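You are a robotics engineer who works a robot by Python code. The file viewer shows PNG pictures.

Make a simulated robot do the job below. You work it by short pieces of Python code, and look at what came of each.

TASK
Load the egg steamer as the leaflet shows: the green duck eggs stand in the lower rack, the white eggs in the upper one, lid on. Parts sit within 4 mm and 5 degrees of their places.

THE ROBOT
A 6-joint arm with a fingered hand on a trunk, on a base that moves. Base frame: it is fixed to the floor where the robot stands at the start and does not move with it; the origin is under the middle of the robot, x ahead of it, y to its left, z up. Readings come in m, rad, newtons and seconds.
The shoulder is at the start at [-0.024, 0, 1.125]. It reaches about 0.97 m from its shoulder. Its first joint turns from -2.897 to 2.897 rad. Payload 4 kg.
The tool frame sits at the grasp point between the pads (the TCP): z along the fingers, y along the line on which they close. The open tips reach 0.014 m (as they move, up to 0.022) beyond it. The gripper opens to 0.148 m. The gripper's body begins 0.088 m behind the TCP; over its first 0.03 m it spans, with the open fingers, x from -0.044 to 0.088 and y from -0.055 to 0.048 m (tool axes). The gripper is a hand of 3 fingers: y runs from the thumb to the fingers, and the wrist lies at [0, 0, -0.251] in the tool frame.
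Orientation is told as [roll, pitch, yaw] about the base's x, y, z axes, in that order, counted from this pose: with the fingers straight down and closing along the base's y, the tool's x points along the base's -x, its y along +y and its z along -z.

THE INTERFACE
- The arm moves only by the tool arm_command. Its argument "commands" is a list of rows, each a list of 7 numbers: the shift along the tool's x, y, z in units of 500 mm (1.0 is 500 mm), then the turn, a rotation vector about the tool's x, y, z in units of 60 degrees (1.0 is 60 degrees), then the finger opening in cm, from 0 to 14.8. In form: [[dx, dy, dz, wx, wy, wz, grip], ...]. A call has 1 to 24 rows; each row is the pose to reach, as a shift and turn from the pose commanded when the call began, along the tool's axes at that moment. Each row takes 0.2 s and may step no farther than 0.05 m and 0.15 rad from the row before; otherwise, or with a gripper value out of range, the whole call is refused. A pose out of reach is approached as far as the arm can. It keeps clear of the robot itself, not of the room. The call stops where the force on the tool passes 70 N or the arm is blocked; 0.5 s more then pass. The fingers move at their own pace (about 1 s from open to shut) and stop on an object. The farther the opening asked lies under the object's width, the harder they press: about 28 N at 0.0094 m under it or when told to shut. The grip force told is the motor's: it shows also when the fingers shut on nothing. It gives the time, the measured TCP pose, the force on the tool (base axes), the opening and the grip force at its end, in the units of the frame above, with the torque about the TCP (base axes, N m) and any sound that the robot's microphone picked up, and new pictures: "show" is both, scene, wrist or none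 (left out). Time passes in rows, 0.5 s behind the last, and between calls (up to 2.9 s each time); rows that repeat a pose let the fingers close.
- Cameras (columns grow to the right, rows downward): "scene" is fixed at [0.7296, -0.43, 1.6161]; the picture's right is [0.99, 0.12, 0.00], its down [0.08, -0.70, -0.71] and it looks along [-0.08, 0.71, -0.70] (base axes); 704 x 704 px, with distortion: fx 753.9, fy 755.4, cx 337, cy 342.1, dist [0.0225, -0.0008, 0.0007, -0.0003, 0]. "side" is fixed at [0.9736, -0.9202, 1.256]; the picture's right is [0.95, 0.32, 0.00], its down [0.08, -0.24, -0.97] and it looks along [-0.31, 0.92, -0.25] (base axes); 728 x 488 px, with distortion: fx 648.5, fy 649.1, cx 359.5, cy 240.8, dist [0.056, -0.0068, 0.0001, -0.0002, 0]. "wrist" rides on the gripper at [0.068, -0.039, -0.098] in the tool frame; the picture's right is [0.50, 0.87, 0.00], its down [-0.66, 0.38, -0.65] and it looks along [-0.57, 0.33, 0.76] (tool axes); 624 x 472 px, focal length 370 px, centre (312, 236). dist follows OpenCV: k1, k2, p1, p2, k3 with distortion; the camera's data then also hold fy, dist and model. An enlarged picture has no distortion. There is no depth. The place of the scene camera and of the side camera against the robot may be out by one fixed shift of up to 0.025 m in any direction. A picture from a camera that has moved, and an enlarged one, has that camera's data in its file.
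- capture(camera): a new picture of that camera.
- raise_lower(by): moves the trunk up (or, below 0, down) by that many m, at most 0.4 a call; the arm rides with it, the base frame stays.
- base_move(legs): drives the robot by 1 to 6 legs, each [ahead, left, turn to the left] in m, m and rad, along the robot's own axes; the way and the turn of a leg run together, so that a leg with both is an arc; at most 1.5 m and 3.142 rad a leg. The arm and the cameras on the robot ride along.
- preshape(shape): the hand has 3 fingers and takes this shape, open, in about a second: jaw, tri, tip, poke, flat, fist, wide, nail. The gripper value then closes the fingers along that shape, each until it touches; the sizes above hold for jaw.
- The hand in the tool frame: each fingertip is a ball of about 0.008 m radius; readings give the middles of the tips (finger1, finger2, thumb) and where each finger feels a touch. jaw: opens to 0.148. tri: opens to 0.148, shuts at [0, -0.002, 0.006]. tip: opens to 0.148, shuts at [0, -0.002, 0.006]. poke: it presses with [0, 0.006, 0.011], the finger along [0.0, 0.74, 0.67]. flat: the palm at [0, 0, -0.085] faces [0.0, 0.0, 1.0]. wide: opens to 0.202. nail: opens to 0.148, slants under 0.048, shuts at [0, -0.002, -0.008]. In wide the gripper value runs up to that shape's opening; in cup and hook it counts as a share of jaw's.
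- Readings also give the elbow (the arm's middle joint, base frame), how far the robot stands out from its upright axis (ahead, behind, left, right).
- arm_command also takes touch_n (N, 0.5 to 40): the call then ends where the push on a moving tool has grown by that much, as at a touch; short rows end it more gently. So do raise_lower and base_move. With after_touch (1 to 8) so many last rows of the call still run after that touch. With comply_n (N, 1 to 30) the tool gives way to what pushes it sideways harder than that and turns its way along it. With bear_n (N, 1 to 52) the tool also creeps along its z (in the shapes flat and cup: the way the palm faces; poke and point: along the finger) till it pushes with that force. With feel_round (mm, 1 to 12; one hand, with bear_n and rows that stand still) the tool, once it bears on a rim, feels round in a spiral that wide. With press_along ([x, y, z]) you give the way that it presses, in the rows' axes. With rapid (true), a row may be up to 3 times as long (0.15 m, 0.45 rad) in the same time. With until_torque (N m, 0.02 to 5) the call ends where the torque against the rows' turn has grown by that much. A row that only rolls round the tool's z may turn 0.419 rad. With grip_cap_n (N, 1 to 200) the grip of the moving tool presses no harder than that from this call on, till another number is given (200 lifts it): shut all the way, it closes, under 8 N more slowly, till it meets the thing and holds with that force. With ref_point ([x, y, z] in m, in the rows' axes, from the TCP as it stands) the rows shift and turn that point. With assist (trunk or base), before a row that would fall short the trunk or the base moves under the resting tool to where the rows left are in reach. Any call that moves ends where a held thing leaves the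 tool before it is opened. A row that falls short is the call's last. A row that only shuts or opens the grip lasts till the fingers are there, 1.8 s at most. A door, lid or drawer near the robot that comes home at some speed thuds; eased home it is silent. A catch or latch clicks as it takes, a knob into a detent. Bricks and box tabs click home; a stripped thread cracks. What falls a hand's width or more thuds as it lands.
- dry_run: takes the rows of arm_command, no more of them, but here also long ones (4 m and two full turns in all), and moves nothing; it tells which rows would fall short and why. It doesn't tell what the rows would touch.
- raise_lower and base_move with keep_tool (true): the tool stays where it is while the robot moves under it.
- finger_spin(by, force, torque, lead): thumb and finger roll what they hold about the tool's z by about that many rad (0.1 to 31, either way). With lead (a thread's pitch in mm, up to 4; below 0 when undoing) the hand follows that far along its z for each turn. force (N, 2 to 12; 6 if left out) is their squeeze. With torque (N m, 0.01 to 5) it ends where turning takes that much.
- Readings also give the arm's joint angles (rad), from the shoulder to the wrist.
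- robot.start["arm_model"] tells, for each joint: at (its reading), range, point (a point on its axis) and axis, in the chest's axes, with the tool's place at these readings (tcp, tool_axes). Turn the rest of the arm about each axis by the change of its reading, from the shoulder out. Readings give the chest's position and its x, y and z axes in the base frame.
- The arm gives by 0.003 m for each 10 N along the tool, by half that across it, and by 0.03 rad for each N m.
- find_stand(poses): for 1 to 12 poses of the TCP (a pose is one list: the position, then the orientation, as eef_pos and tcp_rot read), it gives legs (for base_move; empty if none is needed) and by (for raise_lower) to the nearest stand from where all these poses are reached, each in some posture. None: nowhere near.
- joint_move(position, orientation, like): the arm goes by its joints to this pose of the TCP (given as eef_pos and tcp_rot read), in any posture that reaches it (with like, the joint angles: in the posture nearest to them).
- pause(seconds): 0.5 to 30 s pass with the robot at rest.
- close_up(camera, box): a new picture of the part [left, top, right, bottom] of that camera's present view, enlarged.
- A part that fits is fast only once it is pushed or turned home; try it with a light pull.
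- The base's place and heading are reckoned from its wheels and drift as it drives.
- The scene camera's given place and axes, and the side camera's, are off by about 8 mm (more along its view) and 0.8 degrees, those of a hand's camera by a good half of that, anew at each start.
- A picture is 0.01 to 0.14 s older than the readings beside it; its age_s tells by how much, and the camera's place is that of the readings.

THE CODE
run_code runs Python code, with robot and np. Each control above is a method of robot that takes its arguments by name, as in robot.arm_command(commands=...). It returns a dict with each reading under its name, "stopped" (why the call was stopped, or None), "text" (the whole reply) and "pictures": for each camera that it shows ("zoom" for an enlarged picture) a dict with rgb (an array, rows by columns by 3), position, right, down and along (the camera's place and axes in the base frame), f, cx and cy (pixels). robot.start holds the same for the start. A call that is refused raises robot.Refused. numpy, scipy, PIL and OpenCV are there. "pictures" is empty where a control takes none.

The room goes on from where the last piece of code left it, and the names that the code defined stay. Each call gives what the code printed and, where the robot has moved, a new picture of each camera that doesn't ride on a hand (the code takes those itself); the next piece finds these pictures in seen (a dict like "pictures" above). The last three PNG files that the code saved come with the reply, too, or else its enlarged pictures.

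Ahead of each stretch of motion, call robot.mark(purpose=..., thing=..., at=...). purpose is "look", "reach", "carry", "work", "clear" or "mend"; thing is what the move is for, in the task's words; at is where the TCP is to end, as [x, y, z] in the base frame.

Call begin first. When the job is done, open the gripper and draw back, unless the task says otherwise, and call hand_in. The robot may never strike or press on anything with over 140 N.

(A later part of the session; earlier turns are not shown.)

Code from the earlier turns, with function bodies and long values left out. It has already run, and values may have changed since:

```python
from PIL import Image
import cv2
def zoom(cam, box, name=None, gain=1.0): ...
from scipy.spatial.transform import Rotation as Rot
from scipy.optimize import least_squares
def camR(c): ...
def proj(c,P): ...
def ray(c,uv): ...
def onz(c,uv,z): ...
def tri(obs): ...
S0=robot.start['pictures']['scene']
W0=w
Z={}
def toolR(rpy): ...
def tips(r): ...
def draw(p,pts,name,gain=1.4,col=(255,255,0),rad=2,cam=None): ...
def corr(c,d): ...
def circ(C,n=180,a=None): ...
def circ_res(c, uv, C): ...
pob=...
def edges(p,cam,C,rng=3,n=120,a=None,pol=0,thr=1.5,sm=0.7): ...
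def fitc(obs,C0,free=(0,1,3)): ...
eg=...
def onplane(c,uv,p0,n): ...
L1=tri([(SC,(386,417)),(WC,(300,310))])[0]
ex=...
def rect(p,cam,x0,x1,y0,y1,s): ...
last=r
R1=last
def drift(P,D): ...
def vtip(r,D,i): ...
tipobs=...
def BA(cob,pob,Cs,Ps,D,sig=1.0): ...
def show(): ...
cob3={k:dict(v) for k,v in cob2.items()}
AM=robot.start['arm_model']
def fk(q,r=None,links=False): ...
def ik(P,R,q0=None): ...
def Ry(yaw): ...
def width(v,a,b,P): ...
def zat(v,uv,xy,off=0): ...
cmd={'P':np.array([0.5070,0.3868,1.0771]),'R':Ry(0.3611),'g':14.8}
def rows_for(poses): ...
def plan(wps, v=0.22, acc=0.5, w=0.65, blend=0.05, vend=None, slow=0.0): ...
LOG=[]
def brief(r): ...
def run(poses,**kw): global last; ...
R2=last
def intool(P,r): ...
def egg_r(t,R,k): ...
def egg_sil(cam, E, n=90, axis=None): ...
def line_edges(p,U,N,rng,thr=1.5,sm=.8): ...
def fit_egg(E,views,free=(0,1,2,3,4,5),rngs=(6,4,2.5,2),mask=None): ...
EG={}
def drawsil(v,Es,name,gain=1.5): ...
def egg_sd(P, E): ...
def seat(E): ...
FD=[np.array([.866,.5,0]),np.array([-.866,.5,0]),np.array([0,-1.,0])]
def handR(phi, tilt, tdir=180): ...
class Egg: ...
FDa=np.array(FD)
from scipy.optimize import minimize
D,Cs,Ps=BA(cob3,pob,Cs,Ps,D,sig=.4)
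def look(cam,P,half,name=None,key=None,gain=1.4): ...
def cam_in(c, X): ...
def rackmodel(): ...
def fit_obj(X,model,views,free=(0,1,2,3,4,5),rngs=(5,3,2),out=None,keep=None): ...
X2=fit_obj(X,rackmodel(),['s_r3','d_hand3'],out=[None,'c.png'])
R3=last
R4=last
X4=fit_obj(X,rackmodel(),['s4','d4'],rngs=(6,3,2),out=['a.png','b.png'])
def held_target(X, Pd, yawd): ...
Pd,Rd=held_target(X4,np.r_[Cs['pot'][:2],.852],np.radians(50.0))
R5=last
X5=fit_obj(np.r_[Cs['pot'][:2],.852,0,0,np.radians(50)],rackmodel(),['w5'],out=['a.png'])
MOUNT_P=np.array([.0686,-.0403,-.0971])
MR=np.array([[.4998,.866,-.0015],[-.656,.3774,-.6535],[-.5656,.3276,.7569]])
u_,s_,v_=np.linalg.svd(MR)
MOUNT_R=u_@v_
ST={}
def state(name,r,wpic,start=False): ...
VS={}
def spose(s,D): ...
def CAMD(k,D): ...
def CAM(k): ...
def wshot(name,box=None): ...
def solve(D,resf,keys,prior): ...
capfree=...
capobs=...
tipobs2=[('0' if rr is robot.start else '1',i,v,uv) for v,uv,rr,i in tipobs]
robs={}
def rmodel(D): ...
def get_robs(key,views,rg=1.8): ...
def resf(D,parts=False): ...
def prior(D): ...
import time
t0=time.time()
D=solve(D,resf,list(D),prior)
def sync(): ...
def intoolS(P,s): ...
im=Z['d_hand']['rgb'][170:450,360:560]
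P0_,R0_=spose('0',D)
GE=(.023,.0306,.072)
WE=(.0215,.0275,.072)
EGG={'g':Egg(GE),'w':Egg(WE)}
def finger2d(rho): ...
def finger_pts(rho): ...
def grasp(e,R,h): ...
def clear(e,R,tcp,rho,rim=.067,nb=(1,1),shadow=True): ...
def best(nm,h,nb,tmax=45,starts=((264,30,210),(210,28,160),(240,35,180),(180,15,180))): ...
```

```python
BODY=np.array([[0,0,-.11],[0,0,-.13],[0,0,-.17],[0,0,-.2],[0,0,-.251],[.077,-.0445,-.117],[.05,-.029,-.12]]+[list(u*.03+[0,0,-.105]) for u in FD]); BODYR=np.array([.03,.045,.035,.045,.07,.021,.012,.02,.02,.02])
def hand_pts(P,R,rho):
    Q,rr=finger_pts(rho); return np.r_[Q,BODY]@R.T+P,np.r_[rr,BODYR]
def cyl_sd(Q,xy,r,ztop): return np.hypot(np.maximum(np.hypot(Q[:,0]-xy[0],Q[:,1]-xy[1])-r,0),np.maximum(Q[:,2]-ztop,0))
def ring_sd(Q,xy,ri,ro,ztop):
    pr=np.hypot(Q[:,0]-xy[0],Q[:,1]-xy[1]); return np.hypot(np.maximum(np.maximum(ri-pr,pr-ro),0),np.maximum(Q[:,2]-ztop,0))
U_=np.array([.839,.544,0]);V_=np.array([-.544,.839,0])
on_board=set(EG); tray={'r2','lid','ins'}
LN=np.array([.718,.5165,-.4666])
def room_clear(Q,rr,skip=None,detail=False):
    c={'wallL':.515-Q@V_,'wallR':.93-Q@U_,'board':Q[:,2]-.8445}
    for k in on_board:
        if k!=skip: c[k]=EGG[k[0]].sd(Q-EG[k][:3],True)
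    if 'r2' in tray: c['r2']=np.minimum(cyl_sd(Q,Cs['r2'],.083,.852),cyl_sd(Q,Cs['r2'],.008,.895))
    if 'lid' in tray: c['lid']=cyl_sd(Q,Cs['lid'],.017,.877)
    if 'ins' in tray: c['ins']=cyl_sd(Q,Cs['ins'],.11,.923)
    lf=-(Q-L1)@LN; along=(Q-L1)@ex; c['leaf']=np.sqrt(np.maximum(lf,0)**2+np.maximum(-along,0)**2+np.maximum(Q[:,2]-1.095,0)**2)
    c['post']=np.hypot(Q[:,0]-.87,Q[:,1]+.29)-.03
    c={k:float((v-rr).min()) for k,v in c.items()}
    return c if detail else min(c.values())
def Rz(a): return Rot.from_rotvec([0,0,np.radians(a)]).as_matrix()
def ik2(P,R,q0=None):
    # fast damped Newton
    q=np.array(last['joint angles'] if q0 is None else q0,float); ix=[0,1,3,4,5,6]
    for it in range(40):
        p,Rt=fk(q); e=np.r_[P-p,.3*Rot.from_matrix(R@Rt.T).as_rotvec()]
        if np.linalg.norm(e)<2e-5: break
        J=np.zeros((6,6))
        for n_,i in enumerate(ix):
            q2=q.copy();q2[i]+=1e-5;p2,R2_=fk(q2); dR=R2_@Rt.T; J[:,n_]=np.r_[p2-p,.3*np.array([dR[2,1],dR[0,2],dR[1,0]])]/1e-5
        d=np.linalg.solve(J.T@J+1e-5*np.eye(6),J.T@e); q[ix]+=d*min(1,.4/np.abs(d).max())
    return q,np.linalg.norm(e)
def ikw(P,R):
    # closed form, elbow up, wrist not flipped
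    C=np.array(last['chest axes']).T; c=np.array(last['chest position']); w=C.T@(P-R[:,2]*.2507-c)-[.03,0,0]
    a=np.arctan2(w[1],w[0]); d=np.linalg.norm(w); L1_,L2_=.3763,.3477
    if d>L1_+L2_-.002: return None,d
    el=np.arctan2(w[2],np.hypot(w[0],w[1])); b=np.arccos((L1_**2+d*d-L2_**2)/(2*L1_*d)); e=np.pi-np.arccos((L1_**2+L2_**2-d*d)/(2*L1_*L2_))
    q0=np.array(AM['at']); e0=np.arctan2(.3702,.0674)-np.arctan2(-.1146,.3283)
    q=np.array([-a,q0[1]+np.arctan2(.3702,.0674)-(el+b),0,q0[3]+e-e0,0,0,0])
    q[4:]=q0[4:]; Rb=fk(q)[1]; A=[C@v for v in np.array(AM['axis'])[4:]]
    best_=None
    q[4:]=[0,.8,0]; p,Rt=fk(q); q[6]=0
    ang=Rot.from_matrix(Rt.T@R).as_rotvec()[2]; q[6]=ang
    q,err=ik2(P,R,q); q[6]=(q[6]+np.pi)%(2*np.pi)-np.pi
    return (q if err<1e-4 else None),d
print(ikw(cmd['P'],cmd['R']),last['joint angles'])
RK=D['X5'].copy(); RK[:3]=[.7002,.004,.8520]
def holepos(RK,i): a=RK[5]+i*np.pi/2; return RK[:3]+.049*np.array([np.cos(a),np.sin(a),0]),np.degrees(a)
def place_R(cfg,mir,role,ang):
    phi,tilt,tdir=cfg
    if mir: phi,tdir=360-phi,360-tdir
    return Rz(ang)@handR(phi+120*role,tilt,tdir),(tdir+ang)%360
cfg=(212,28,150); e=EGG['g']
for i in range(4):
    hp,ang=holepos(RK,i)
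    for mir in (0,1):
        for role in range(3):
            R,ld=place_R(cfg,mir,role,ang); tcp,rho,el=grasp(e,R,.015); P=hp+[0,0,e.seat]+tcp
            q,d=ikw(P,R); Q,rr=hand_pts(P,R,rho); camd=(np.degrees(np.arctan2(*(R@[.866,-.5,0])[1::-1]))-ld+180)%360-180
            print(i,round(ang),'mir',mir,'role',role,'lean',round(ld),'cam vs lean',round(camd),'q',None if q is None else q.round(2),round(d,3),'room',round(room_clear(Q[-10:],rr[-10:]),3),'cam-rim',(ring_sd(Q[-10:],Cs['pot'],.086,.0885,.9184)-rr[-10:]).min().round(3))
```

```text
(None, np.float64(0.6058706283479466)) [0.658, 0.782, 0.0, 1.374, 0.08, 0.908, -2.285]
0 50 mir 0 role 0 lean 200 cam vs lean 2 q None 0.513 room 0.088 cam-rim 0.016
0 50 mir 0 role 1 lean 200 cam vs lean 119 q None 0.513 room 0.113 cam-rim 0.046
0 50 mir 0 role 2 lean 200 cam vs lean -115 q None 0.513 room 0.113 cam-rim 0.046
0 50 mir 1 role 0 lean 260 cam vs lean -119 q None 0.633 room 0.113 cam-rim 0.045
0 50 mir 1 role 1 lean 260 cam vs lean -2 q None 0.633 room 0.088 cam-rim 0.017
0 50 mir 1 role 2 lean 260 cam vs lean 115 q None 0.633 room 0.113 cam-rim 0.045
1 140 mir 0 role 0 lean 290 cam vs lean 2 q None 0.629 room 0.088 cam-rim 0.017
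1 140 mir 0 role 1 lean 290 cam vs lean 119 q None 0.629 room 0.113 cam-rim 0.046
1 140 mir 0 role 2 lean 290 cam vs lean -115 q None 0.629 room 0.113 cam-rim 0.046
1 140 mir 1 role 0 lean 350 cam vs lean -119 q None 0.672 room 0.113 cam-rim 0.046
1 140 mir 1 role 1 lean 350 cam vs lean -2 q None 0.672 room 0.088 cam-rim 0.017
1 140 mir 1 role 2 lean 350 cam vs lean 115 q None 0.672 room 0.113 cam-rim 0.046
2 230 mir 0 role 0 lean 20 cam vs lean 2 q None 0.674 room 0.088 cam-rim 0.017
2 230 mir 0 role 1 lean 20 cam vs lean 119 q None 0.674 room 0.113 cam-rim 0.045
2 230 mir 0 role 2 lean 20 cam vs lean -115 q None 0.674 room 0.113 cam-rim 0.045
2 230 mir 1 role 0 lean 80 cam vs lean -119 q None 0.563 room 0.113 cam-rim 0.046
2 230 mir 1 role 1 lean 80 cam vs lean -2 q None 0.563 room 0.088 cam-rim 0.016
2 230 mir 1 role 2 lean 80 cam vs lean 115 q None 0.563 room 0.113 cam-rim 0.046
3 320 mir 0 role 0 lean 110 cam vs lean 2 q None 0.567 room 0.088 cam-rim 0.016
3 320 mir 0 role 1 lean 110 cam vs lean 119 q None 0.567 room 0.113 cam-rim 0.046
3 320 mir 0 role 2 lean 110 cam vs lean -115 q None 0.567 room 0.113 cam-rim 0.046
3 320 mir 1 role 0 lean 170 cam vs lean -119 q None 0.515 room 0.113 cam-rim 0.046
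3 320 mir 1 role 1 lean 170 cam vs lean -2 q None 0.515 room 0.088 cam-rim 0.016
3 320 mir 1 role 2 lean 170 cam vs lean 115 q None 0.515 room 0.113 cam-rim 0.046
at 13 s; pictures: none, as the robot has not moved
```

```python
def orth(M): u,s,v=np.linalg.svd(M); return u@v
CH=orth(np.array(last['chest axes']).T); CP=np.array(last['chest position'])
AX=[np.array(a)/max(np.linalg.norm(a),1e-9) for a in AM['axis']]; PT=[np.array(p) for p in AM['point']]; TA=orth(np.array(AM['tool_axes']).T); QA=np.array(AM['at'])
def rod(a,t):
    K=np.array([[0,-a[2],a[1]],[a[2],0,-a[0]],[-a[1],a[0],0]]); return np.eye(3)+np.sin(t)*K+(1-np.cos(t))*K@K
def fkj(q):
    R=CH;t=CP.copy();ax=[];pt=[]
    for i in (0,1,3,4,5,6):
        ax.append(R@AX[i]);pt.append(R@PT[i]+t); Ri=rod(AX[i],q[i]-QA[i]); t=R@(PT[i]-Ri@PT[i])+t; R=R@Ri
    P=R@np.array(AM['tcp'])+t; ax=np.array(ax);pt=np.array(pt)
    return P,R@TA,np.r_[np.cross(ax,P-pt).T,.3*ax.T],pt
def ik2(P,R,q0=None):
    q=np.array(last['joint angles'] if q0 is None else q0,float); ix=[0,1,3,4,5,6]
    for it in range(40):
        p,Rt,J,_=fkj(q); e=np.r_[P-p,.3*Rot.from_matrix(R@Rt.T).as_rotvec()]
        if np.linalg.norm(e)<2e-5: break
        d=np.linalg.solve(J.T@J+1e-6*np.eye(6),J.T@e); q[ix]+=d*min(1,.4/np.abs(d).max())
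    return q,np.linalg.norm(e)
def ikw(P,R):
    w=CH.T@(P-R[:,2]*.2507-CP)-[.03,0,0]
    a=np.arctan2(w[1],w[0]); d=np.linalg.norm(w); A,B=.3763,.3477
    if d>A+B-.002: return None,d
    el=np.arctan2(w[2],np.hypot(w[0],w[1])); b=np.arccos((A*A+d*d-B*B)/(2*A*d)); e=np.pi-np.arccos((A*A+B*B-d*d)/(2*A*B))
    e0=np.arctan2(.3702,.0674)-np.arctan2(-.1146,.3283)
    q=np.array([-a,QA[1]+np.arctan2(.3702,.0674)-(el+b),0,QA[3]+e-e0,0,0,0])
    J=fkj(q)[2]; f,y=J[3:,3]/.3,J[3:,4]/.3; z=R[:,2]; n=np.cross(f,z)
    q[5]=np.arccos(np.clip(f@z,-1,1)); n/=np.linalg.norm(n); q[4]=np.arctan2(np.cross(y,n)@f,y@n)
    Rt=fkj(q)[1]; q[6]=Rot.from_matrix(Rt.T@R).as_rotvec()[2]
    q,err=ik2(P,R,q); q[6]=(q[6]+np.pi)%(2*np.pi)-np.pi
    return (q if err<1e-4 else None),d
print(ikw(cmd['P'],cmd['R']),last['joint angles'])
for i in range(4):
    hp,ang=holepos(RK,i)
    for mir in (0,1):
        for role in range(3):
            R,ld=place_R(cfg,mir,role,ang); tcp,rho,el=grasp(e,R,.015); P=hp+[0,0,e.seat]+tcp
            q,d=ikw(P,R); camd=(np.degrees(np.arctan2(*(R@[.866,-.5,0])[1::-1]))-ld+180)%360-180
            print(i,round(ang),'mir',mir,'role',role,'lean',round(ld),'cam',round(camd),'q',None if q is None else q.round(2),round(d,3))
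for k in ('g1','g2','g3','g4'):
    for mir in (0,1):
        s=''
        for ld in range(170,440,15):
            R,l0=place_R(cfg,mir,1,0); R=Rz(ld-l0)@R; tcp,rho,el=grasp(e,R,.015); P=EG[k][:3]+tcp
            ob=on_board; on_board=ob-({'g1','g2'} if k in('g3','g4') else set())
            Q,rr=hand_pts(P,R,rho+.003); c=room_clear(Q,rr,k); on_board=ob; q,d=ikw(P,R)
            s+=' %d:%.0f/%s'%(ld%360,c*1e3,'--' if q is None else '%.1f'%q[5])
        print(k,mir,s)
```

```text
(array([ 0.6591,  0.7848,  0.    ,  1.3703,  0.0798,  0.9093, -2.2852]), np.float64(0.6058694550401256)) [0.658, 0.782, 0.0, 1.374, 0.08, 0.908, -2.285]
0 50 mir 0 role 0 lean 200 cam 2 q [ 0.73  0.65  0.    1.78  1.09  0.45 -2.75] 0.513
0 50 mir 0 role 1 lean 200 cam 119 q [0.73 0.65 0.   1.78 1.09 0.45 1.44] 0.513
0 50 mir 0 role 2 lean 200 cam -115 q [ 0.73  0.65  0.    1.78  1.09  0.45 -0.65] 0.513
0 50 mir 1 role 0 lean 260 cam -119 q [ 0.79  0.91  0.    1.22  0.63  1.14 -1.09] 0.633
0 50 mir 1 role 1 lean 260 cam -2 q [0.79 0.91 0.   1.22 0.63 1.14 3.1 ] 0.633
0 50 mir 1 role 2 lean 260 cam 115 q [0.79 0.91 0.   1.22 0.63 1.14 1.01] 0.633
1 140 mir 0 role 0 lean 290 cam 2 q [0.8  0.9  0.   1.25 0.44 1.3  2.62] 0.629
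1 140 mir 0 role 1 lean 290 cam 119 q [0.8  0.9  0.   1.25 0.44 1.3  0.53] 0.629
1 140 mir 0 role 2 lean 290 cam -115 q [ 0.79  0.9   0.    1.25  0.44  1.3  -1.57] 0.629
1 140 mir 1 role 0 lean 350 cam -119 q [ 0.61  1.02  0.    0.97  0.03  1.53 -2.17] 0.672
1 140 mir 1 role 1 lean 350 cam -2 q [0.61 1.02 0.   0.97 0.03 1.53 2.02] 0.672
1 140 mir 1 role 2 lean 350 cam 115 q [ 0.61  1.02  0.    0.97  0.03  1.53 -0.07] 0.672
2 230 mir 0 role 0 lean 20 cam 2 q [ 0.62  1.02  0.    0.96 -0.2   1.46  1.5 ] 0.674
2 230 mir 0 role 1 lean 20 cam 119 q [ 0.62  1.02  0.    0.96 -0.2   1.46 -0.6 ] 0.674
2 230 mir 0 role 2 lean 20 cam -115 q [ 0.62  1.02  0.    0.96 -0.2   1.46 -2.69] 0.674
2 230 mir 1 role 0 lean 80 cam -119 q [ 0.53  0.73  0.    1.57 -0.59  0.82  3.09] 0.563
2 230 mir 1 role 1 lean 80 cam -2 q [ 0.53  0.73  0.    1.57 -0.59  0.82  0.99] 0.563
2 230 mir 1 role 2 lean 80 cam 115 q [ 0.53  0.73  0.    1.57 -0.59  0.82 -1.1 ] 0.563
3 320 mir 0 role 0 lean 110 cam 2 q [ 0.52  0.74  0.    1.55 -0.67  0.6   0.52] 0.567
3 320 mir 0 role 1 lean 110 cam 119 q [ 0.52  0.74  0.    1.55 -0.67  0.6  -1.58] 0.567
3 320 mir 0 role 2 lean 110 cam -115 q [ 0.52  0.74  0.    1.55 -0.67  0.6   2.61] 0.567
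3 320 mir 1 role 0 lean 170 cam -119 q [0.74 0.65 0.   1.77 0.92 0.22 0.04] 0.515
3 320 mir 1 role 1 lean 170 cam -2 q [ 0.74  0.65  0.    1.77  0.92  0.22 -2.06] 0.515
3 320 mir 1 role 2 lean 170 cam 115 q [0.74 0.65 0.   1.77 0.92 0.22 2.13] 0.515
g1 0  170:-7/0.8 185:-2/0.6 200:7/0.5 215:16/0.4 230:13/0.3 245:2/0.2 260:-3/0.2 275:2/0.3 290:9/0.4 305:13/0.6 320:5/0.7 335:-1/0.9 350:0/1.0 5:9/1.1 20:16/1.2 35:11/1.3 50:2/1.4 65:-5/1.4
g1 1  170:-6/0.8 185:-3/0.6 200:5/0.5 215:14/0.4 230:16/0.3 245:5/0.2 260:-1/0.2 275:1/0.3 290:8/0.4 305:15/0.6 320:6/0.7 335:-1/0.9 350:-2/1.0 5:6/1.1 20:16/1.2 35:12/1.3 50:3/1.4 65:-5/1.4
g2 0  170:-3/0.8 185:2/0.7 200:9/0.5 215:16/0.3 230:13/0.2 245:2/0.1 260:-3/0.3 275:2/0.4 290:9/0.6 305:16/0.8 320:16/1.0 335:-4/1.2 350:-30/1.4 5:-49/-- 20:-60/-- 35:-63/-- 50:-58/-- 65:-44/--
g2 1  170:-2/0.8 185:1/0.7 200:8/0.5 215:16/0.3 230:16/0.2 245:5/0.1 260:-1/0.3 275:1/0.4 290:8/0.6 305:16/0.8 320:16/1.0 335:-4/1.2 350:-30/1.4 5:-49/-- 20:-60/-- 35:-63/-- 50:-58/-- 65:-44/--
g3 0  170:-39/0.9 185:-12/0.7 200:17/0.6 215:17/0.4 230:14/0.3 245:2/0.1 260:-3/0.1 275:2/0.2 290:9/0.3 305:10/0.5 320:2/0.7 335:-5/0.9 350:-4/1.0 5:6/1.2 20:17/1.3 35:17/1.4 50:10/1.5 65:-20/1.5
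g3 1  170:-39/0.9 185:-12/0.7 200:17/0.6 215:17/0.4 230:17/0.3 245:5/0.1 260:-1/0.1 275:1/0.2 290:8/0.3 305:12/0.5 320:3/0.7 335:-5/0.9 350:-7/1.0 5:2/1.2 20:15/1.3 35:17/1.4 50:10/1.5 65:-20/1.5
g4 0  170:-38/0.9 185:-11/0.7 200:17/0.6 215:13/0.4 230:5/0.2 245:-2/0.1 260:-7/0.1 275:-2/0.3 290:7/0.5 305:13/0.7 320:5/0.8 335:-1/1.0 350:-2/1.2 5:2/1.4 20:9/1.6 35:8/1.7 50:11/-- 65:-19/--
g4 1  170:-38/0.9 185:-11/0.7 200:15/0.6 215:15/0.4 230:6/0.2 245:-1/0.1 260:-6/0.1 275:-3/0.3 290:5/0.5 305:14/0.7 320:6/0.8 335:-1/1.0 350:-2/1.2 5:1/1.4 20:8/1.6 35:8/1.7 50:11/-- 65:-19/--
at 13 s; pictures: none, as the robot has not moved
```

```python
import itertools
CFG={}
for nm,h in (('g',.0145),('w',.013)):
    for nb in ((0,0),(1,0),(1,1)): CFG[nm,nb]=(best(nm,h,nb,tmax=31,starts=((212,28,155),)),h)
def options(nm,RK,i,filled,eggk,present):
    global on_board
    e=EGG[nm]; hp,ang=holepos(RK,i); out=[]
    for mir in (0,1):
        inner=(i-1)%4 if mir==0 else (i+1)%4; other=(i+1)%4 if mir==0 else (i-1)%4
        nb=(1,1) if inner in filled else ((1,0) if other in filled else (0,0))
        if nb==(1,1) and other not in filled: continue
        cfg,h=CFG[nm,nb]
        for role in range(3):
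            R,ld=place_R(cfg,mir,role,ang); tcp,rho,el=grasp(e,R,h); P=hp+[0,0,e.seat]+tcp; q,d=ikw(P,R)
            if q is None or abs(q[6])>2.8 or q[5]<.35 or ikw(P+[0,0,.10],R)[0] is None: continue
            for lb in (212,302,32):
                Rb=Rz(lb-ld)@R; Pb=EG[eggk][:3]+Rz(lb-ld)@tcp; qb,db=ikw(Pb,Rb)
                if qb is None or abs(qb[6])>2.8 or qb[5]<.35 or db>.7: continue
                ob=on_board; on_board=set(present); c=room_clear(*hand_pts(Pb,Rb,rho+.003),eggk); on_board=ob
                if c<.006: continue
                out.append(dict(egg=eggk,hole=i,mir=mir,role=role,cfg=cfg,h=h,nb=nb,R=R,P=P,q=q,Rb=Rb,Pb=Pb,qb=qb,ld=ld,lb=lb,rho=rho,tcp=tcp,cb=c))
    return out
def spin(q): return q[6]+q[4]*np.cos(q[5])+q[0]   # about minus the tool's yaw, unwrapped
def cost(qa,Ra,qb,Rb):
    s=abs(spin(qa)-spin(qb)); t=np.arccos(np.clip(Ra[:,2]@Rb[:,2],-1,1)); return max(np.hypot(s,t*.7),1.0)+.25*np.abs(qa-qb)[4:].sum()
def search(nm,RK,eggs_orders,q0,R0,present0,filled0=()):
    res=[]; cache={}
    holes=[h for h in range(4) if h not in filled0]
    for eo in eggs_orders:
        for ho in itertools.permutations(holes):
            full=list(filled0)+list(ho)
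            if any((full[j+1]-full[j])%4==2 for j in range(2)): continue
            beams=[(0,q0,R0,[])]; present=set(present0); filled=list(filled0)
            for k,i in zip(eo,ho):
                key=(k,i,tuple(sorted(filled)),tuple(sorted(present)))
                if key not in cache: cache[key]=options(nm,RK,i,filled,k,present)
                nbm=[]
                for o in cache[key]:
                    if abs(spin(o['q'])-spin(o['qb']))>3.0 or not beams: continue
                    c,_,_,seq=min(((c+cost(q,R,o['qb'],o['Rb']),q,R,seq) for c,q,R,seq in beams),key=lambda x:x[0])
                    nbm.append((c+cost(o['qb'],o['Rb'],o['q'],o['R']),o['q'],o['R'],seq+[o]))
                beams=nbm; present.discard(k); filled.append(i)
            res+=beams
    res.sort(key=lambda x:x[0]); return res
res=search('g',RK,[('g1','g2','g3','g4'),('g2','g1','g3','g4'),('g2','g1','g4','g3'),('g1','g3','g2','g4'),('g2','g4','g1','g3')],np.array(last['joint angles']),cmd['R'],set(EG))
for c,_,_,seq in res[:4]:
    print(round(c,2))
    for o in seq: print('  ',o['egg'],'H',o['hole'],'mir',o['mir'],'role',o['role'],'lean',o['lb'],round(o['ld']),o['qb'].round(2),o['q'].round(2),round(o['cb'],3))
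```

```text
g 0.0145 (0, 0) [211.  31. 170.] [ 4.8  4.8 14.  11.3] [22. 11. 28.] 0.0271
g 0.0145 (1, 0) [211.  31. 170.] [ 4.8  4.8 10.  11.3] [22. 11. 28.] 0.0271
g 0.0145 (1, 1) [211.  28. 150.] [ 2.4  2.4  2.4 16.3] [25. 11. 24.] 0.027
w 0.013 (0, 0) [212.  31. 171.] [ 5.4  5.4 16.3  6.2] [22. 12. 27.] 0.0258
w 0.013 (1, 0) [212.  31. 171.] [ 5.4  5.4 10.8  6.2] [22. 12. 27.] 0.0258
w 0.013 (1, 1) [216.  31. 149.] [3.6 3.6 3.6 9.1] [25. 11. 24.] 0.0258
12.25
   g2 H 0 mir 1 role 0 lean 302 240 [-0.4   0.81  0.    1.43  0.7   0.8  -1.17] [ 0.82  0.82  0.    1.46  0.84  0.93 -1.36] 0.011
   g1 H 1 mir 1 role 2 lean 32 330 [-0.61  0.91  0.    1.24  0.14  1.38  0.03] [ 0.68  1.07  0.    0.9   0.18  1.61 -0.2 ] 0.006
   g3 H 2 mir 1 role 2 lean 32 60 [-0.71  1.01  0.    1.04  0.18  1.46  0.13] [ 0.52  0.85  0.    1.34 -0.49  1.1  -1.26] 0.011
   g4 H 3 mir 0 role 0 lean 212 110 [-0.9   0.67  0.    1.8  -1.17  0.44  0.66] [ 0.52  0.74  0.    1.55 -0.67  0.6   0.53] 0.015
12.79
   g2 H 0 mir 1 role 0 lean 302 240 [-0.4   0.81  0.    1.43  0.7   0.8  -1.17] [ 0.82  0.82  0.    1.46  0.84  0.93 -1.36] 0.011
   g1 H 1 mir 1 role 2 lean 32 330 [-0.61  0.91  0.    1.24  0.14  1.38  0.03] [ 0.68  1.07  0.    0.9   0.18  1.61 -0.2 ] 0.006
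   g3 H 2 mir 1 role 1 lean 32 60 [-0.71  1.01  0.    1.04  0.18  1.46  2.23] [ 0.52  0.85  0.    1.34 -0.49  1.1   0.83] 0.011
   g4 H 3 mir 0 role 2 lean 212 110 [-0.9   0.67  0.    1.8  -1.17  0.44  2.75] [ 0.52  0.74  0.    1.55 -0.67  0.6   2.63] 0.015
12.91
   g2 H 0 mir 1 role 0 lean 302 240 [-0.4   0.81  0.    1.43  0.7   0.8  -1.17] [ 0.82  0.82  0.    1.46  0.84  0.93 -1.36] 0.011
   g4 H 1 mir 1 role 0 lean 302 330 [-0.55  0.72  0.    1.65  0.81  0.62 -1.18] [ 0.68  1.07  0.    0.9   0.18  1.61 -2.29] 0.009
   g1 H 2 mir 1 role 2 lean 32 60 [-0.61  0.91  0.    1.24  0.14  1.38  0.03] [ 0.52  0.85  0.    1.34 -0.49  1.1  -1.26] 0.006
   g3 H 3 mir 0 role 1 lean 32 110 [-0.72  0.97  0.    1.11  0.16  1.39  0.46] [ 0.52  0.74  0.    1.55 -0.67  0.6  -1.56] 0.016
12.91
   g1 H 0 mir 1 role 0 lean 302 240 [-0.46  0.57  0.    2.    1.02  0.55 -1.52] [ 0.82  0.82  0.    1.46  0.84  0.93 -1.36] 0.009
   g2 H 1 mir 1 role 0 lean 302 330 [-0.4   0.81  0.    1.43  0.7   0.8  -1.17] [ 0.68  1.07  0.    0.9   0.18  1.61 -2.29] 0.011
   g3 H 2 mir 1 role 2 lean 32 60 [-0.71  1.01  0.    1.04  0.18  1.46  0.13] [ 0.52  0.85  0.    1.34 -0.49  1.1  -1.26] 0.011
   g4 H 3 mir 0 role 0 lean 212 110 [-0.9   0.67  0.    1.8  -1.17  0.44  0.66] [ 0.52  0.74  0.    1.55 -0.67  0.6   0.53] 0.015
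at 13 s; pictures: none, as the robot has not moved
```

```python
SEQ=res[0][3]
cmd['P']=np.r_[Pd[:2],.8910]; cmd['R']=Rd
def run(poses,**kw):
    global last
    while poses:
        part,poses=poses[:24],poses[24:]
        r=robot.arm_command(commands=rows_for(part),**kw); last=r
        if r['stopped']:
            import re
            m=re.search(r'row (\d+)',r['stopped']); i=int(m.group(1))-1 if m else len(part)-1
            if "on the row's line" in r['stopped']:
                pts=[cmd['P']]+[p[0] for p in part[:i+1]]; x=np.array(r['eef_pos']); bst=None
                for A,B in zip(pts[:-1],pts[1:]):
                    t=np.clip((x-A)@(B-A)/max((B-A)@(B-A),1e-12),0,1); c=A+t*(B-A)
                    if bst is None or np.linalg.norm(c-x)<np.linalg.norm(bst-x): bst=c
                cmd.update(P=bst,R=part[i][1],g=part[i][2])
            else: cmd.update(P=np.array(r['eef_pos']),R=toolR(r['tcp_rot']),g=part[i][2])
            break
        cmd.update(P=part[-1][0],R=part[-1][1],g=part[-1][2])
    LOG.append((dict(cmd),{k:v for k,v in r.items() if k!='pictures'}))
    brief(r); print('   err',np.array(r['eef_pos'])-cmd['P'],Rot.from_matrix(toolR(r['tcp_rot'])@cmd['R'].T).as_rotvec())
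    return r
POT=dict(xy=Cs['pot'][:2].copy(),rim=Cs['pot'][2])
def check(pl,skip=None,held=None,rho=None):
    q=np.array(last['joint angles'],float); Q=[q]; worst={}; pp=[(cmd['P'],cmd['R'],cmd['g'])]+pl; step=0;turn=0
    for (Pa,Ra,_),(P,R,g) in zip(pp[:-1],pp[1:]):
        q,err=ik2(P,R,q); Q.append(q); assert err<1e-3,('unreachable',P,err)
        step=max(step,np.linalg.norm(P-Pa)); turn=max(turn,Rot.from_matrix(R@Ra.T).magnitude())
        pts,rr=hand_pts(P,R,rho or g/200+.008)
        if held is not None: pts=np.r_[pts,held[0]@R.T+P]; rr=np.r_[rr,held[1]]
        c=room_clear(pts,rr,skip,True); c['pot']=float((ring_sd(pts,POT['xy'],.0859,.0885,POT['rim'])-rr).min())
        for k,v in c.items(): worst[k]=min(worst.get(k,9),v)
    Q=np.array(Q); print('rows',len(pl),'step %.3f turn %.3f'%(step,turn),'dq',np.abs(np.diff(Q,axis=0)).max(0).round(2),'J6min %.2f'%Q[:,5].min(),'J7',Q[:,6].min().round(2),Q[:,6].max().round(2),'q end',q.round(2))
    print('   near',{k:round(v*1e3) for k,v in worst.items() if v<.03}); return worst
def transfer(Pb,Rb,up0,up1,g=None,zc=None,v=.23,w=.68,blend=.06,vend=None,slow=0.,via=None):
    # straight up by up0 without turning much, across while turning, straight down by up1
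    Pa,Ra=cmd['P'],cmd['R']; A=Pa+[0,0,up0]; B=np.array(Pb)+[0,0,up1]
    wps=[(A,Ra,None)]
    if via is not None: wps+=via
    wps+=[(B,Rb,None)]+([(np.array(Pb),Rb,None)] if up1>0 else [])
    pl=plan(wps,v=v,w=w,blend=blend,vend=vend,slow=slow)
    return [(P,R,cmd['g'] if g is None else g) for P,R,_ in pl]
o=SEQ[0]; pre=o['Pb']+[0,0,.045]
pl=[(cmd['P'],cmd['R'],4.6)]+transfer(pre,o['Rb'],.115,.05,g=4.6)
wc=check(pl)
assert min(wc.values())>.004
robot.mark(purpose='clear',thing='lower rack',at=(cmd['P']+[0,0,.08]).tolist())
robot.mark(purpose='reach',thing='green duck egg',at=o['Pb'].tolist())
r=run(pl)
look('scene',Cs['pot'][:3]+[0,0,-.03],100,key='s6'); wshot('w6')
drawsil('w6',EG.values(),'a.png',1.2)
X6=fit_obj(RK,rmodel(D),['s6'],free=(0,1,5),out=['b.png'])
```

```text
rows 22 step 0.045 turn 0.057 dq [0.07 0.07 0.   0.07 0.05 0.08 0.08] J6min 0.85 J7 -2.29 -1.08 q end [-0.4   0.74  0.    1.43  0.66  0.85 -1.1 ]
   near {'board': 29, 'g2': 21, 'pot': 16}
t 19.0 stop None pos [0.4961, 0.6978, 0.9297] rot [0.427, 0.34, -0.08] F [0.1, 0.8, -0.5] T [-0.02, -0.01, 0.03] open 0.0472 gf 0.0
   fingertips: [[0.0267, 0.0167, 0.0062], [-0.0254, 0.0148, 0.0047], [-0.0003, -0.0317, 0.0059]] | joint angles: [-0.403, 0.731, 0.0, 1.436, 0.656, 0.848, -1.101] | joints allow a turn about the tool's z of: [4.014, -1.92]
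   err [-0.001  -0.0007  0.0009] [-0.0011 -0.0017 -0.0045]
fit [0.7004 0.0044 0.852 ] tilt deg [-0.02 -0.2 ] yaw 50.42 res 0.17 184
at 19 s; pictures: scene, side, a.png, b.png
```

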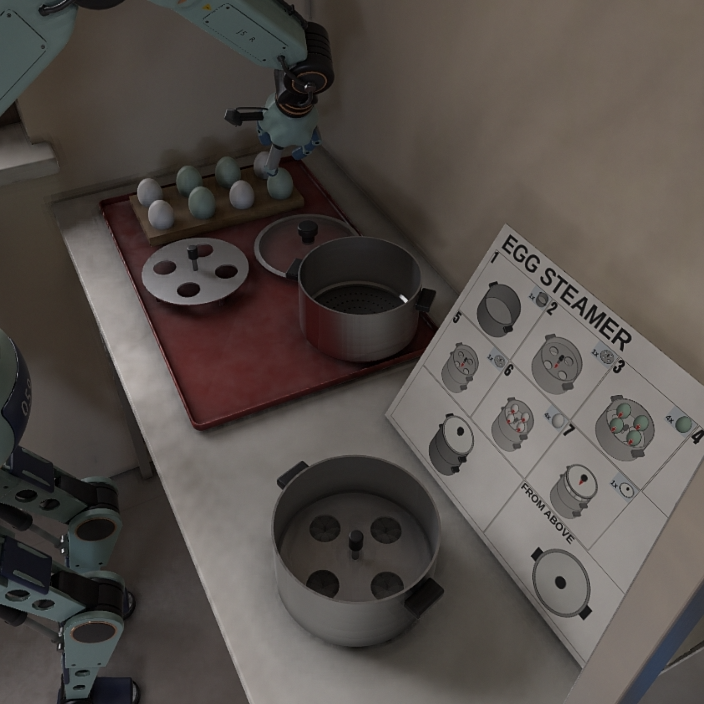

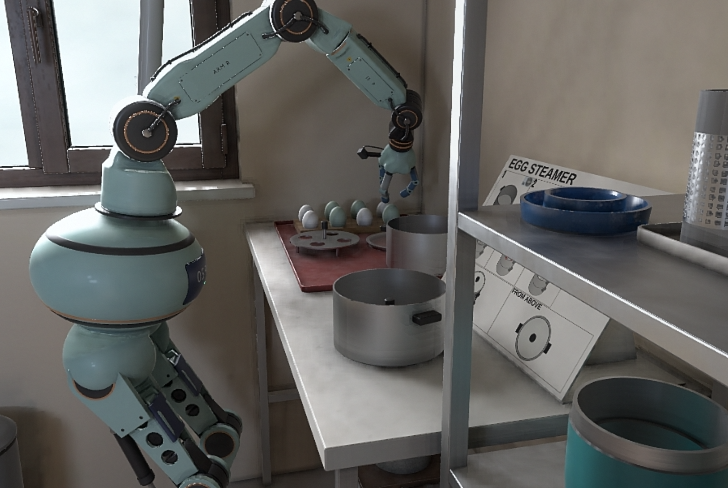

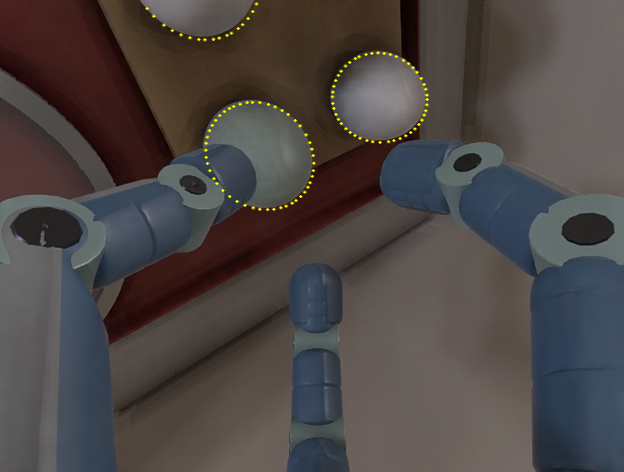

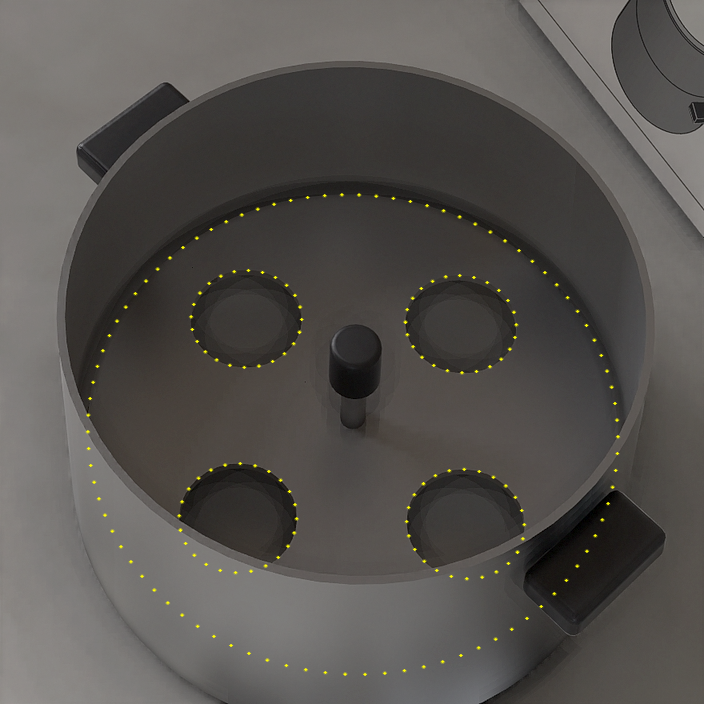

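```python
def cur(): 
    s='t%.1f'%last['t']; return spose(s,D)
def hand_mask(margin=.002):
    P,R=cur(); rhos=[np.array(f)@u for f,u in zip(last['fingertips'],FD)]
    Qs=[];rs=[]
    for i,rho in enumerate(rhos):
        Q,rr=finger_pts(rho); Qs.append(Q[20*i:20*i+20]); rs.append(rr[:20]+.001)
    Q=np.concatenate(Qs+[BODY])@R.T+P; rr=np.concatenate(rs+[BODYR])+margin
    def m(v,U,N=None,ref=None):
        c=CAM(v); d=ray(c,U); rel=Q-c['position']; ok=np.ones(len(U),bool)
        use=np.ones(len(Q),bool)
        if v[0]=='w': use[60:]=False
        t=d@rel[use].T; dist=np.sqrt(np.maximum((rel[use]**2).sum(1)-t*t,0))
        return ~((dist<rr[use])&(t>0)).any(1)
    return m
for k in ('g2','w4','w2'):
    E,e_,n=fit_egg(EG[k],['w6'],free=(0,1,2),mask=hand_mask()); P,R=cur(); print(k,E[:3]-EG[k][:3],e_,n,'cam axes',camR(CAM('w6'))@(E[:3]-EG[k][:3]))
    E,e_,n=fit_egg(EG[k],['w6'],free=(0,1),mask=hand_mask()); print('  xy',E[:3]-EG[k][:3],e_,n)
print(cur()[0]-cmd['P'],Rot.from_matrix(cur()[1]@cmd['R'].T).as_rotvec())
```

```text
g2 [-0.0008 -0.0014  0.0002] 0.0586621703024548 51 cam axes [-0.0008 -0.0006 -0.0012]
  xy [-0.0008 -0.0012  0.    ] 0.05799758764155172 51
w4 [-0.0007 -0.0011 -0.0007] 0.11455736843936393 61 cam axes [-0.0011 -0.0009 -0.0005]
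  xy [-0.0007 -0.0018  0.    ] 0.2117731046662925 61
w2 [-0.0008 -0.0013  0.0001] 0.053443881177859254 26 cam axes [-0.0008 -0.0006 -0.0011]
  xy [-0.0008 -0.0012  0.    ] 0.055442209553184796 26
[-0.0008 -0.0009  0.0003] [-0.0008 -0.003  -0.0029]
at 19 s; pictures: none, as the robot has not moved
```

```python
o=SEQ[0]
G=o['Pb']+np.array([0,-.0004,-.0003])-o['Rb']@np.array([.0006,-.0003,0])
robot.mark(purpose='reach',thing='green duck egg',at=G.tolist())
pl=plan([(G,None,None)],v=.08,acc=.3); pl=[(P,R,4.6) for P,R,_ in pl[:-1]]+[(G,o['Rb'],4.2)]
pl+=[(G,o['Rb'],4.2),(G,o['Rb'],0.0),(G,o['Rb'],0.0)]
r=run(pl,grip_cap_n=6)
def held_fit(k,E0,cams=('scene','side'),tag='',free=(0,1,2,6,7),out=('a.png','b.png','c.png'),rngs=(8,5,3,2)):
    t='%.1f'%last['t']+tag; vs=['w'+t]; wshot(vs[0]); wshot(vs[0])
    for c in cams: look(c,E0[:3],60 if c=='scene' else 61,key=('s' if c=='scene' else 'd')+t); vs.append(('s' if c=='scene' else 'd')+t)
    E=np.r_[E0,0,0] if len(E0)==6 else np.array(E0)
    E,e_,n=fit_egg(E,vs,free=(0,1,2),mask=hand_mask(),rngs=rngs[:2])
    E,e_,n=fit_egg(E,vs,free=free,mask=hand_mask(),rngs=rngs[1:])
    print(k,'egg',E[:3],'tilt',np.degrees(E[6:8]).round(1),'res',round(e_,2),n)
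    for v,nm in zip(vs,out):
        if nm: drawsil(v,[E],nm,1.3)
    return E
E=held_fit('g2',EG['g2']); print(E[:3]-EG['g2'][:3])
```

```text
t 21.4 stop None pos [0.4976, 0.696, 0.8841] rot [0.429, 0.338, -0.078] F [0.7, -0.6, 1.3] T [-0.01, 0.02, 0.03] open 0.0338 gf 3.9
   mean force: [0.13, -0.1, 0.46] | fingertips: [[0.023, 0.0132, 0.0057], [-0.02, 0.0121, 0.0045], [-0.0005, -0.0238, 0.0066]] | touch: [[0.0175, 0.0095, 0.0069], [-0.0162, 0.0105, 0.0084], [0.0001, -0.0189, 0.0088]] | joint angles: [-0.398, 0.81, 0.0, 1.431, 0.7, 0.794, -1.169] | joints allow a turn about the tool's z of: [4.189, -1.745]
   err [-0.0001 -0.0023  0.0007] [ 0.0006 -0.0039 -0.0032]
g2 egg [0.4926 0.7084 0.8631] tilt [ 6.1 -1.3] res 0.11 48
[-0.0007  0.0024 -0.0018]
at 21 s; pictures: scene, side, a.png, b.png, c.png
```

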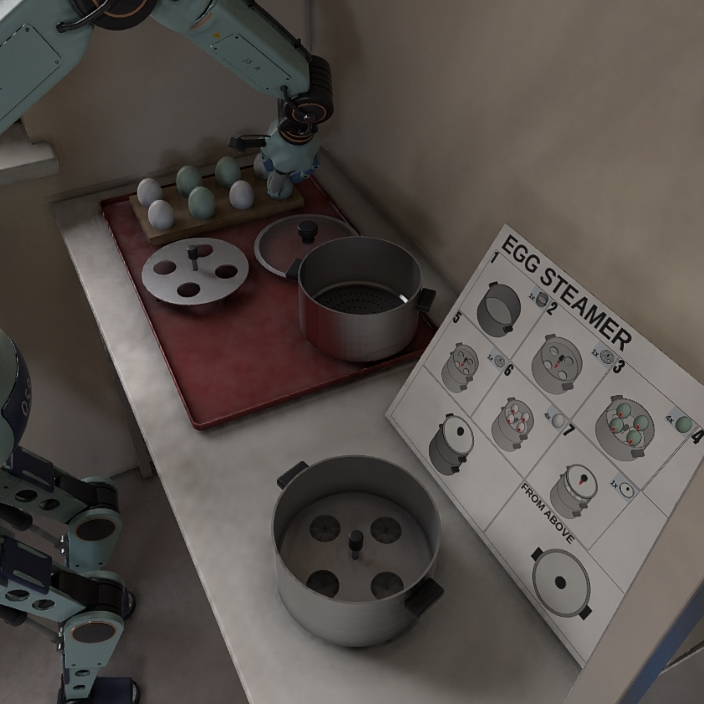

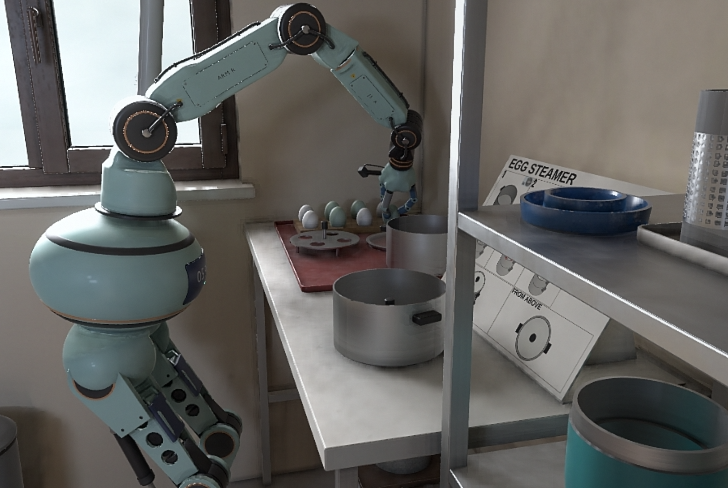

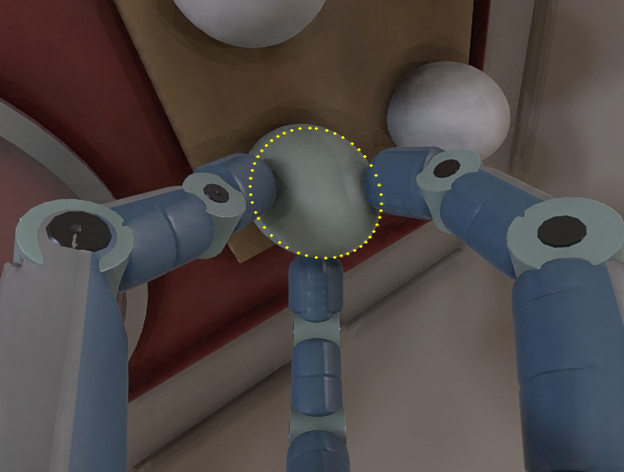

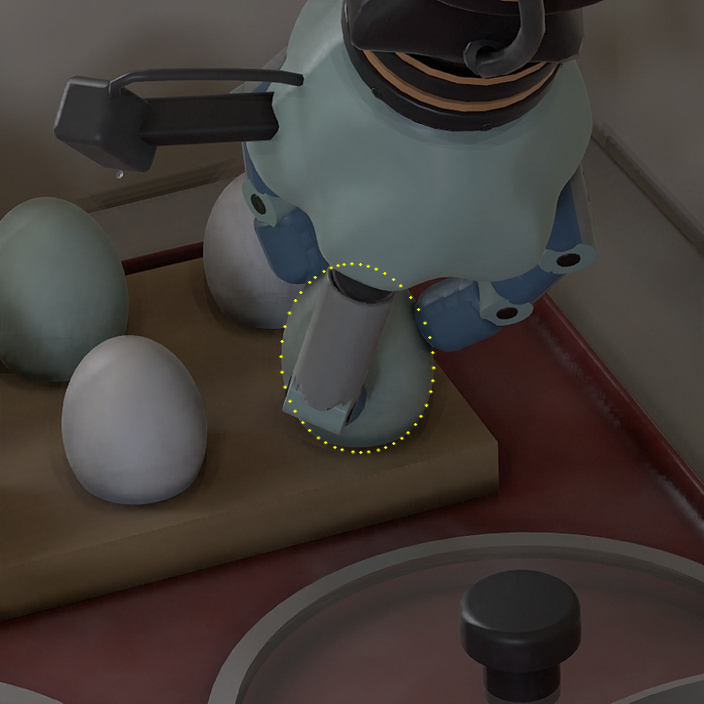

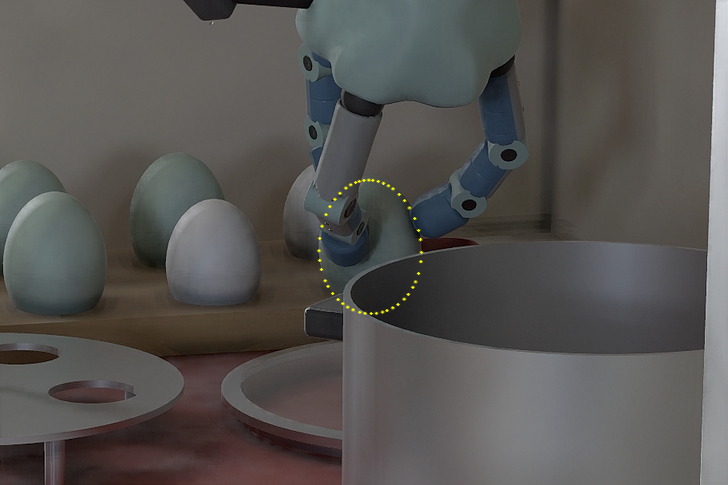

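```python
def egg_sil3(cam,E,n=90):
    t=np.cos(np.linspace(0,np.pi,70))[:,None]; a=np.linspace(0,2*np.pi,140,endpoint=False)[None]
    r=egg_r(t,E[3],E[5]); Q=np.stack([r*np.cos(a),r*np.sin(a),E[4]*t+0*a],-1).reshape(-1,3)
    if len(E)>6: Q=Rot.from_rotvec([E[6],E[7],0]).apply(Q)
    Q=Q+E[:3]; u=proj(cam,Q); th=np.linspace(0,2*np.pi,n,endpoint=False); N=np.stack([np.cos(th),np.sin(th)],1)
    d=u@N.T; j=d.argmax(0); return u[j],N,d.max(0),Q[j]
def finger_cloud():
    P,R=cur(); rhos=[np.array(f)@u for f,u in zip(last['fingertips'],FD)]; Qs=[];rs=[]
    for i,rho in enumerate(rhos):
        Q,rr=finger_pts(rho); Qs.append(Q[20*i:20*i+20]); rs.append(rr[:20])
    return np.concatenate(Qs+[BODY])@R.T+P,np.concatenate(rs+[BODYR])
def visible(v,U,Q3,zmin,hand=True,pot=True,others=()):
    c=CAM(v); d=ray(c,U); dist3=np.linalg.norm(Q3-c['position'],axis=1); ok=Q3[:,2]>zmin
    if hand:
        Q,rr=finger_cloud()
        if v[0]=='w': Q,rr=Q[:60],rr[:60]
        rel=Q-c['position']; t=d@rel.T; dd=np.sqrt(np.maximum((rel**2).sum(1)-t*t,0))
        ok&=~((dd<rr+.0005)&(t>0)&(t<dist3[:,None]+.004)).any(1)
    s=np.linspace(0,.3,200)[None,:,None]; X=Q3[:,None]-d[:,None]*s; X=np.where(s<dist3[:,None,None],X,9)
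    for xy,rim in [(POT['xy'],POT['rim'])]+([(Cs['ins'][:2],.9223)] if 'ins' in tray else []):
        pr=np.hypot(X[...,0]-xy[0],X[...,1]-xy[1]); ok&=~((pr>.085)&(pr<.0895)&(X[...,2]<rim+.001)).any(1)
    for E in others:
        ok&=~(np.linalg.norm((X-E[:3])/[E[3],E[3],E[4]],axis=2)<1.04).any(1)
    return ok
def fit_egg2(E,views,free,rngs,zmin=0,hand=True,others=(),shift=False,prior=None):
    E=np.array(E,float); free=list(free); dW=np.zeros(3)
    cams={v:CAM(v) for v in views}
    def cam(v,dW): return corr(cams[v],np.r_[dW,0,0,0]) if v[0]=='w' else cams[v]
    for rg in rngs:
        obs=[]
        for v in views:
            U,N,d,Q3=egg_sil3(cam(v,dW),E); e=line_edges(Z[v],U,N,rg*(1.5 if v[0]=='w' and Z[v]['f']>500 else 1),thr=1.2); ok=~np.isnan(e)&visible(v,U,Q3,zmin,hand,others=others)
            obs.append((v,ok,d+np.nan_to_num(e),U+N*np.nan_to_num(e)[:,None]))
        nf=len(free)
        def f(x):
            F=E.copy();F[free]=x[:nf]; w_=x[nf:] if shift else dW
            r=np.concatenate([(egg_sil3(cam(v,w_),F)[2]-d)[ok] for v,ok,d,_ in obs]); fs=.6 if rg<4 else 1.5
            r=np.sign(r)*fs*np.sqrt(np.log1p((r/fs)**2))
            return np.r_[r,w_/.002,F[6:8]/.3]
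        s=least_squares(f,np.r_[E[free],dW] if shift else E[free],x_scale=np.r_[np.array([.001,.001,.001,.001,.001,.03,.03,.03])[free],[.001]*3*shift],max_nfev=25); E[free]=s.x[:nf]
        if shift: dW=s.x[nf:]
    try: sd=np.sqrt(np.diag(np.linalg.inv(s.jac.T@s.jac)))*.4
    except: sd=np.zeros(len(s.x))
    return E,dW,obs,float(np.median(abs(s.fun))),sd
def held_fit(k,E0,cams=('scene','side'),tag='',free=(0,1,2,6,7),out=('a.png','b.png','c.png'),rngs=(8,5,3,2),zmin=0,others=(),hand=True,wrist=True):
    t='%.1f'%last['t']+tag; wshot('w'+t); vs=[]
    if wrist:
        u=proj(CAM('w'+t),E0[:3])[0]; wshot('wz'+t,[int(np.clip(u[0]-125,0,374)),int(np.clip(u[1]-94,0,284)),int(np.clip(u[0]-125,0,374))+250,int(np.clip(u[1]-94,0,284))+188]); vs=['wz'+t]
    for c in cams: look(c,E0[:3],60 if c=='scene' else 61,key=('s' if c=='scene' else 'd')+t); vs.append(('s' if c=='scene' else 'd')+t)
    E=np.r_[E0,0,0] if len(E0)==6 else np.array(E0)
    E=fit_egg2(E,vs,[f for f in free if f<3],(rngs[0]+4,rngs[0]),zmin,hand,others)[0]
    E,dW,obs,e_,sd=fit_egg2(E,vs,free,rngs[1:],zmin,hand,others,shift=wrist and len(cams)>0)
    print(k,'egg',E[:3],'tilt',np.degrees(E[6:8]).round(1),'+-',np.degrees(sd[len(free)-2:len(free)]).round(1),'wrist shift',dW,'res',round(e_,2),[int(o[1].sum()) for o in obs])
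    for (v,ok,_,U),nm in zip(obs,out):
        if not nm: continue
        im=np.ascontiguousarray(np.clip(255*(Z[v]['rgb']/255.)**(1/1.4),0,255).astype(np.uint8)); c=corr(CAM(v),np.r_[dW,0,0,0]) if v[0]=='w' else CAM(v)
        for u,o_ in zip(egg_sil3(c,E)[0],ok): cv2.circle(im,(int(u[0]*16),int(u[1]*16)),16,(255,255,0) if o_ else (255,0,0),-1,cv2.LINE_AA,4)
        Image.fromarray(im).save(nm)
    return E,dW
E,dW=held_fit('g2',EG['g2'],zmin=.846); print(E[:3]-EG['g2'][:3])
print('state-cmd',cur()[0]-cmd['P'])
```

```text
g2 egg [0.493  0.707  0.8644] tilt [-1.5 -0.4] +- [0.2 0.1] wrist shift [ 0.0015  0.0021 -0.0004] res 0.15 [58, 21, 22]
[-0.0003  0.001  -0.0005]
state-cmd [-0.0008 -0.0014  0.0005]
at 21 s; pictures: a.png, b.png, c.png
```

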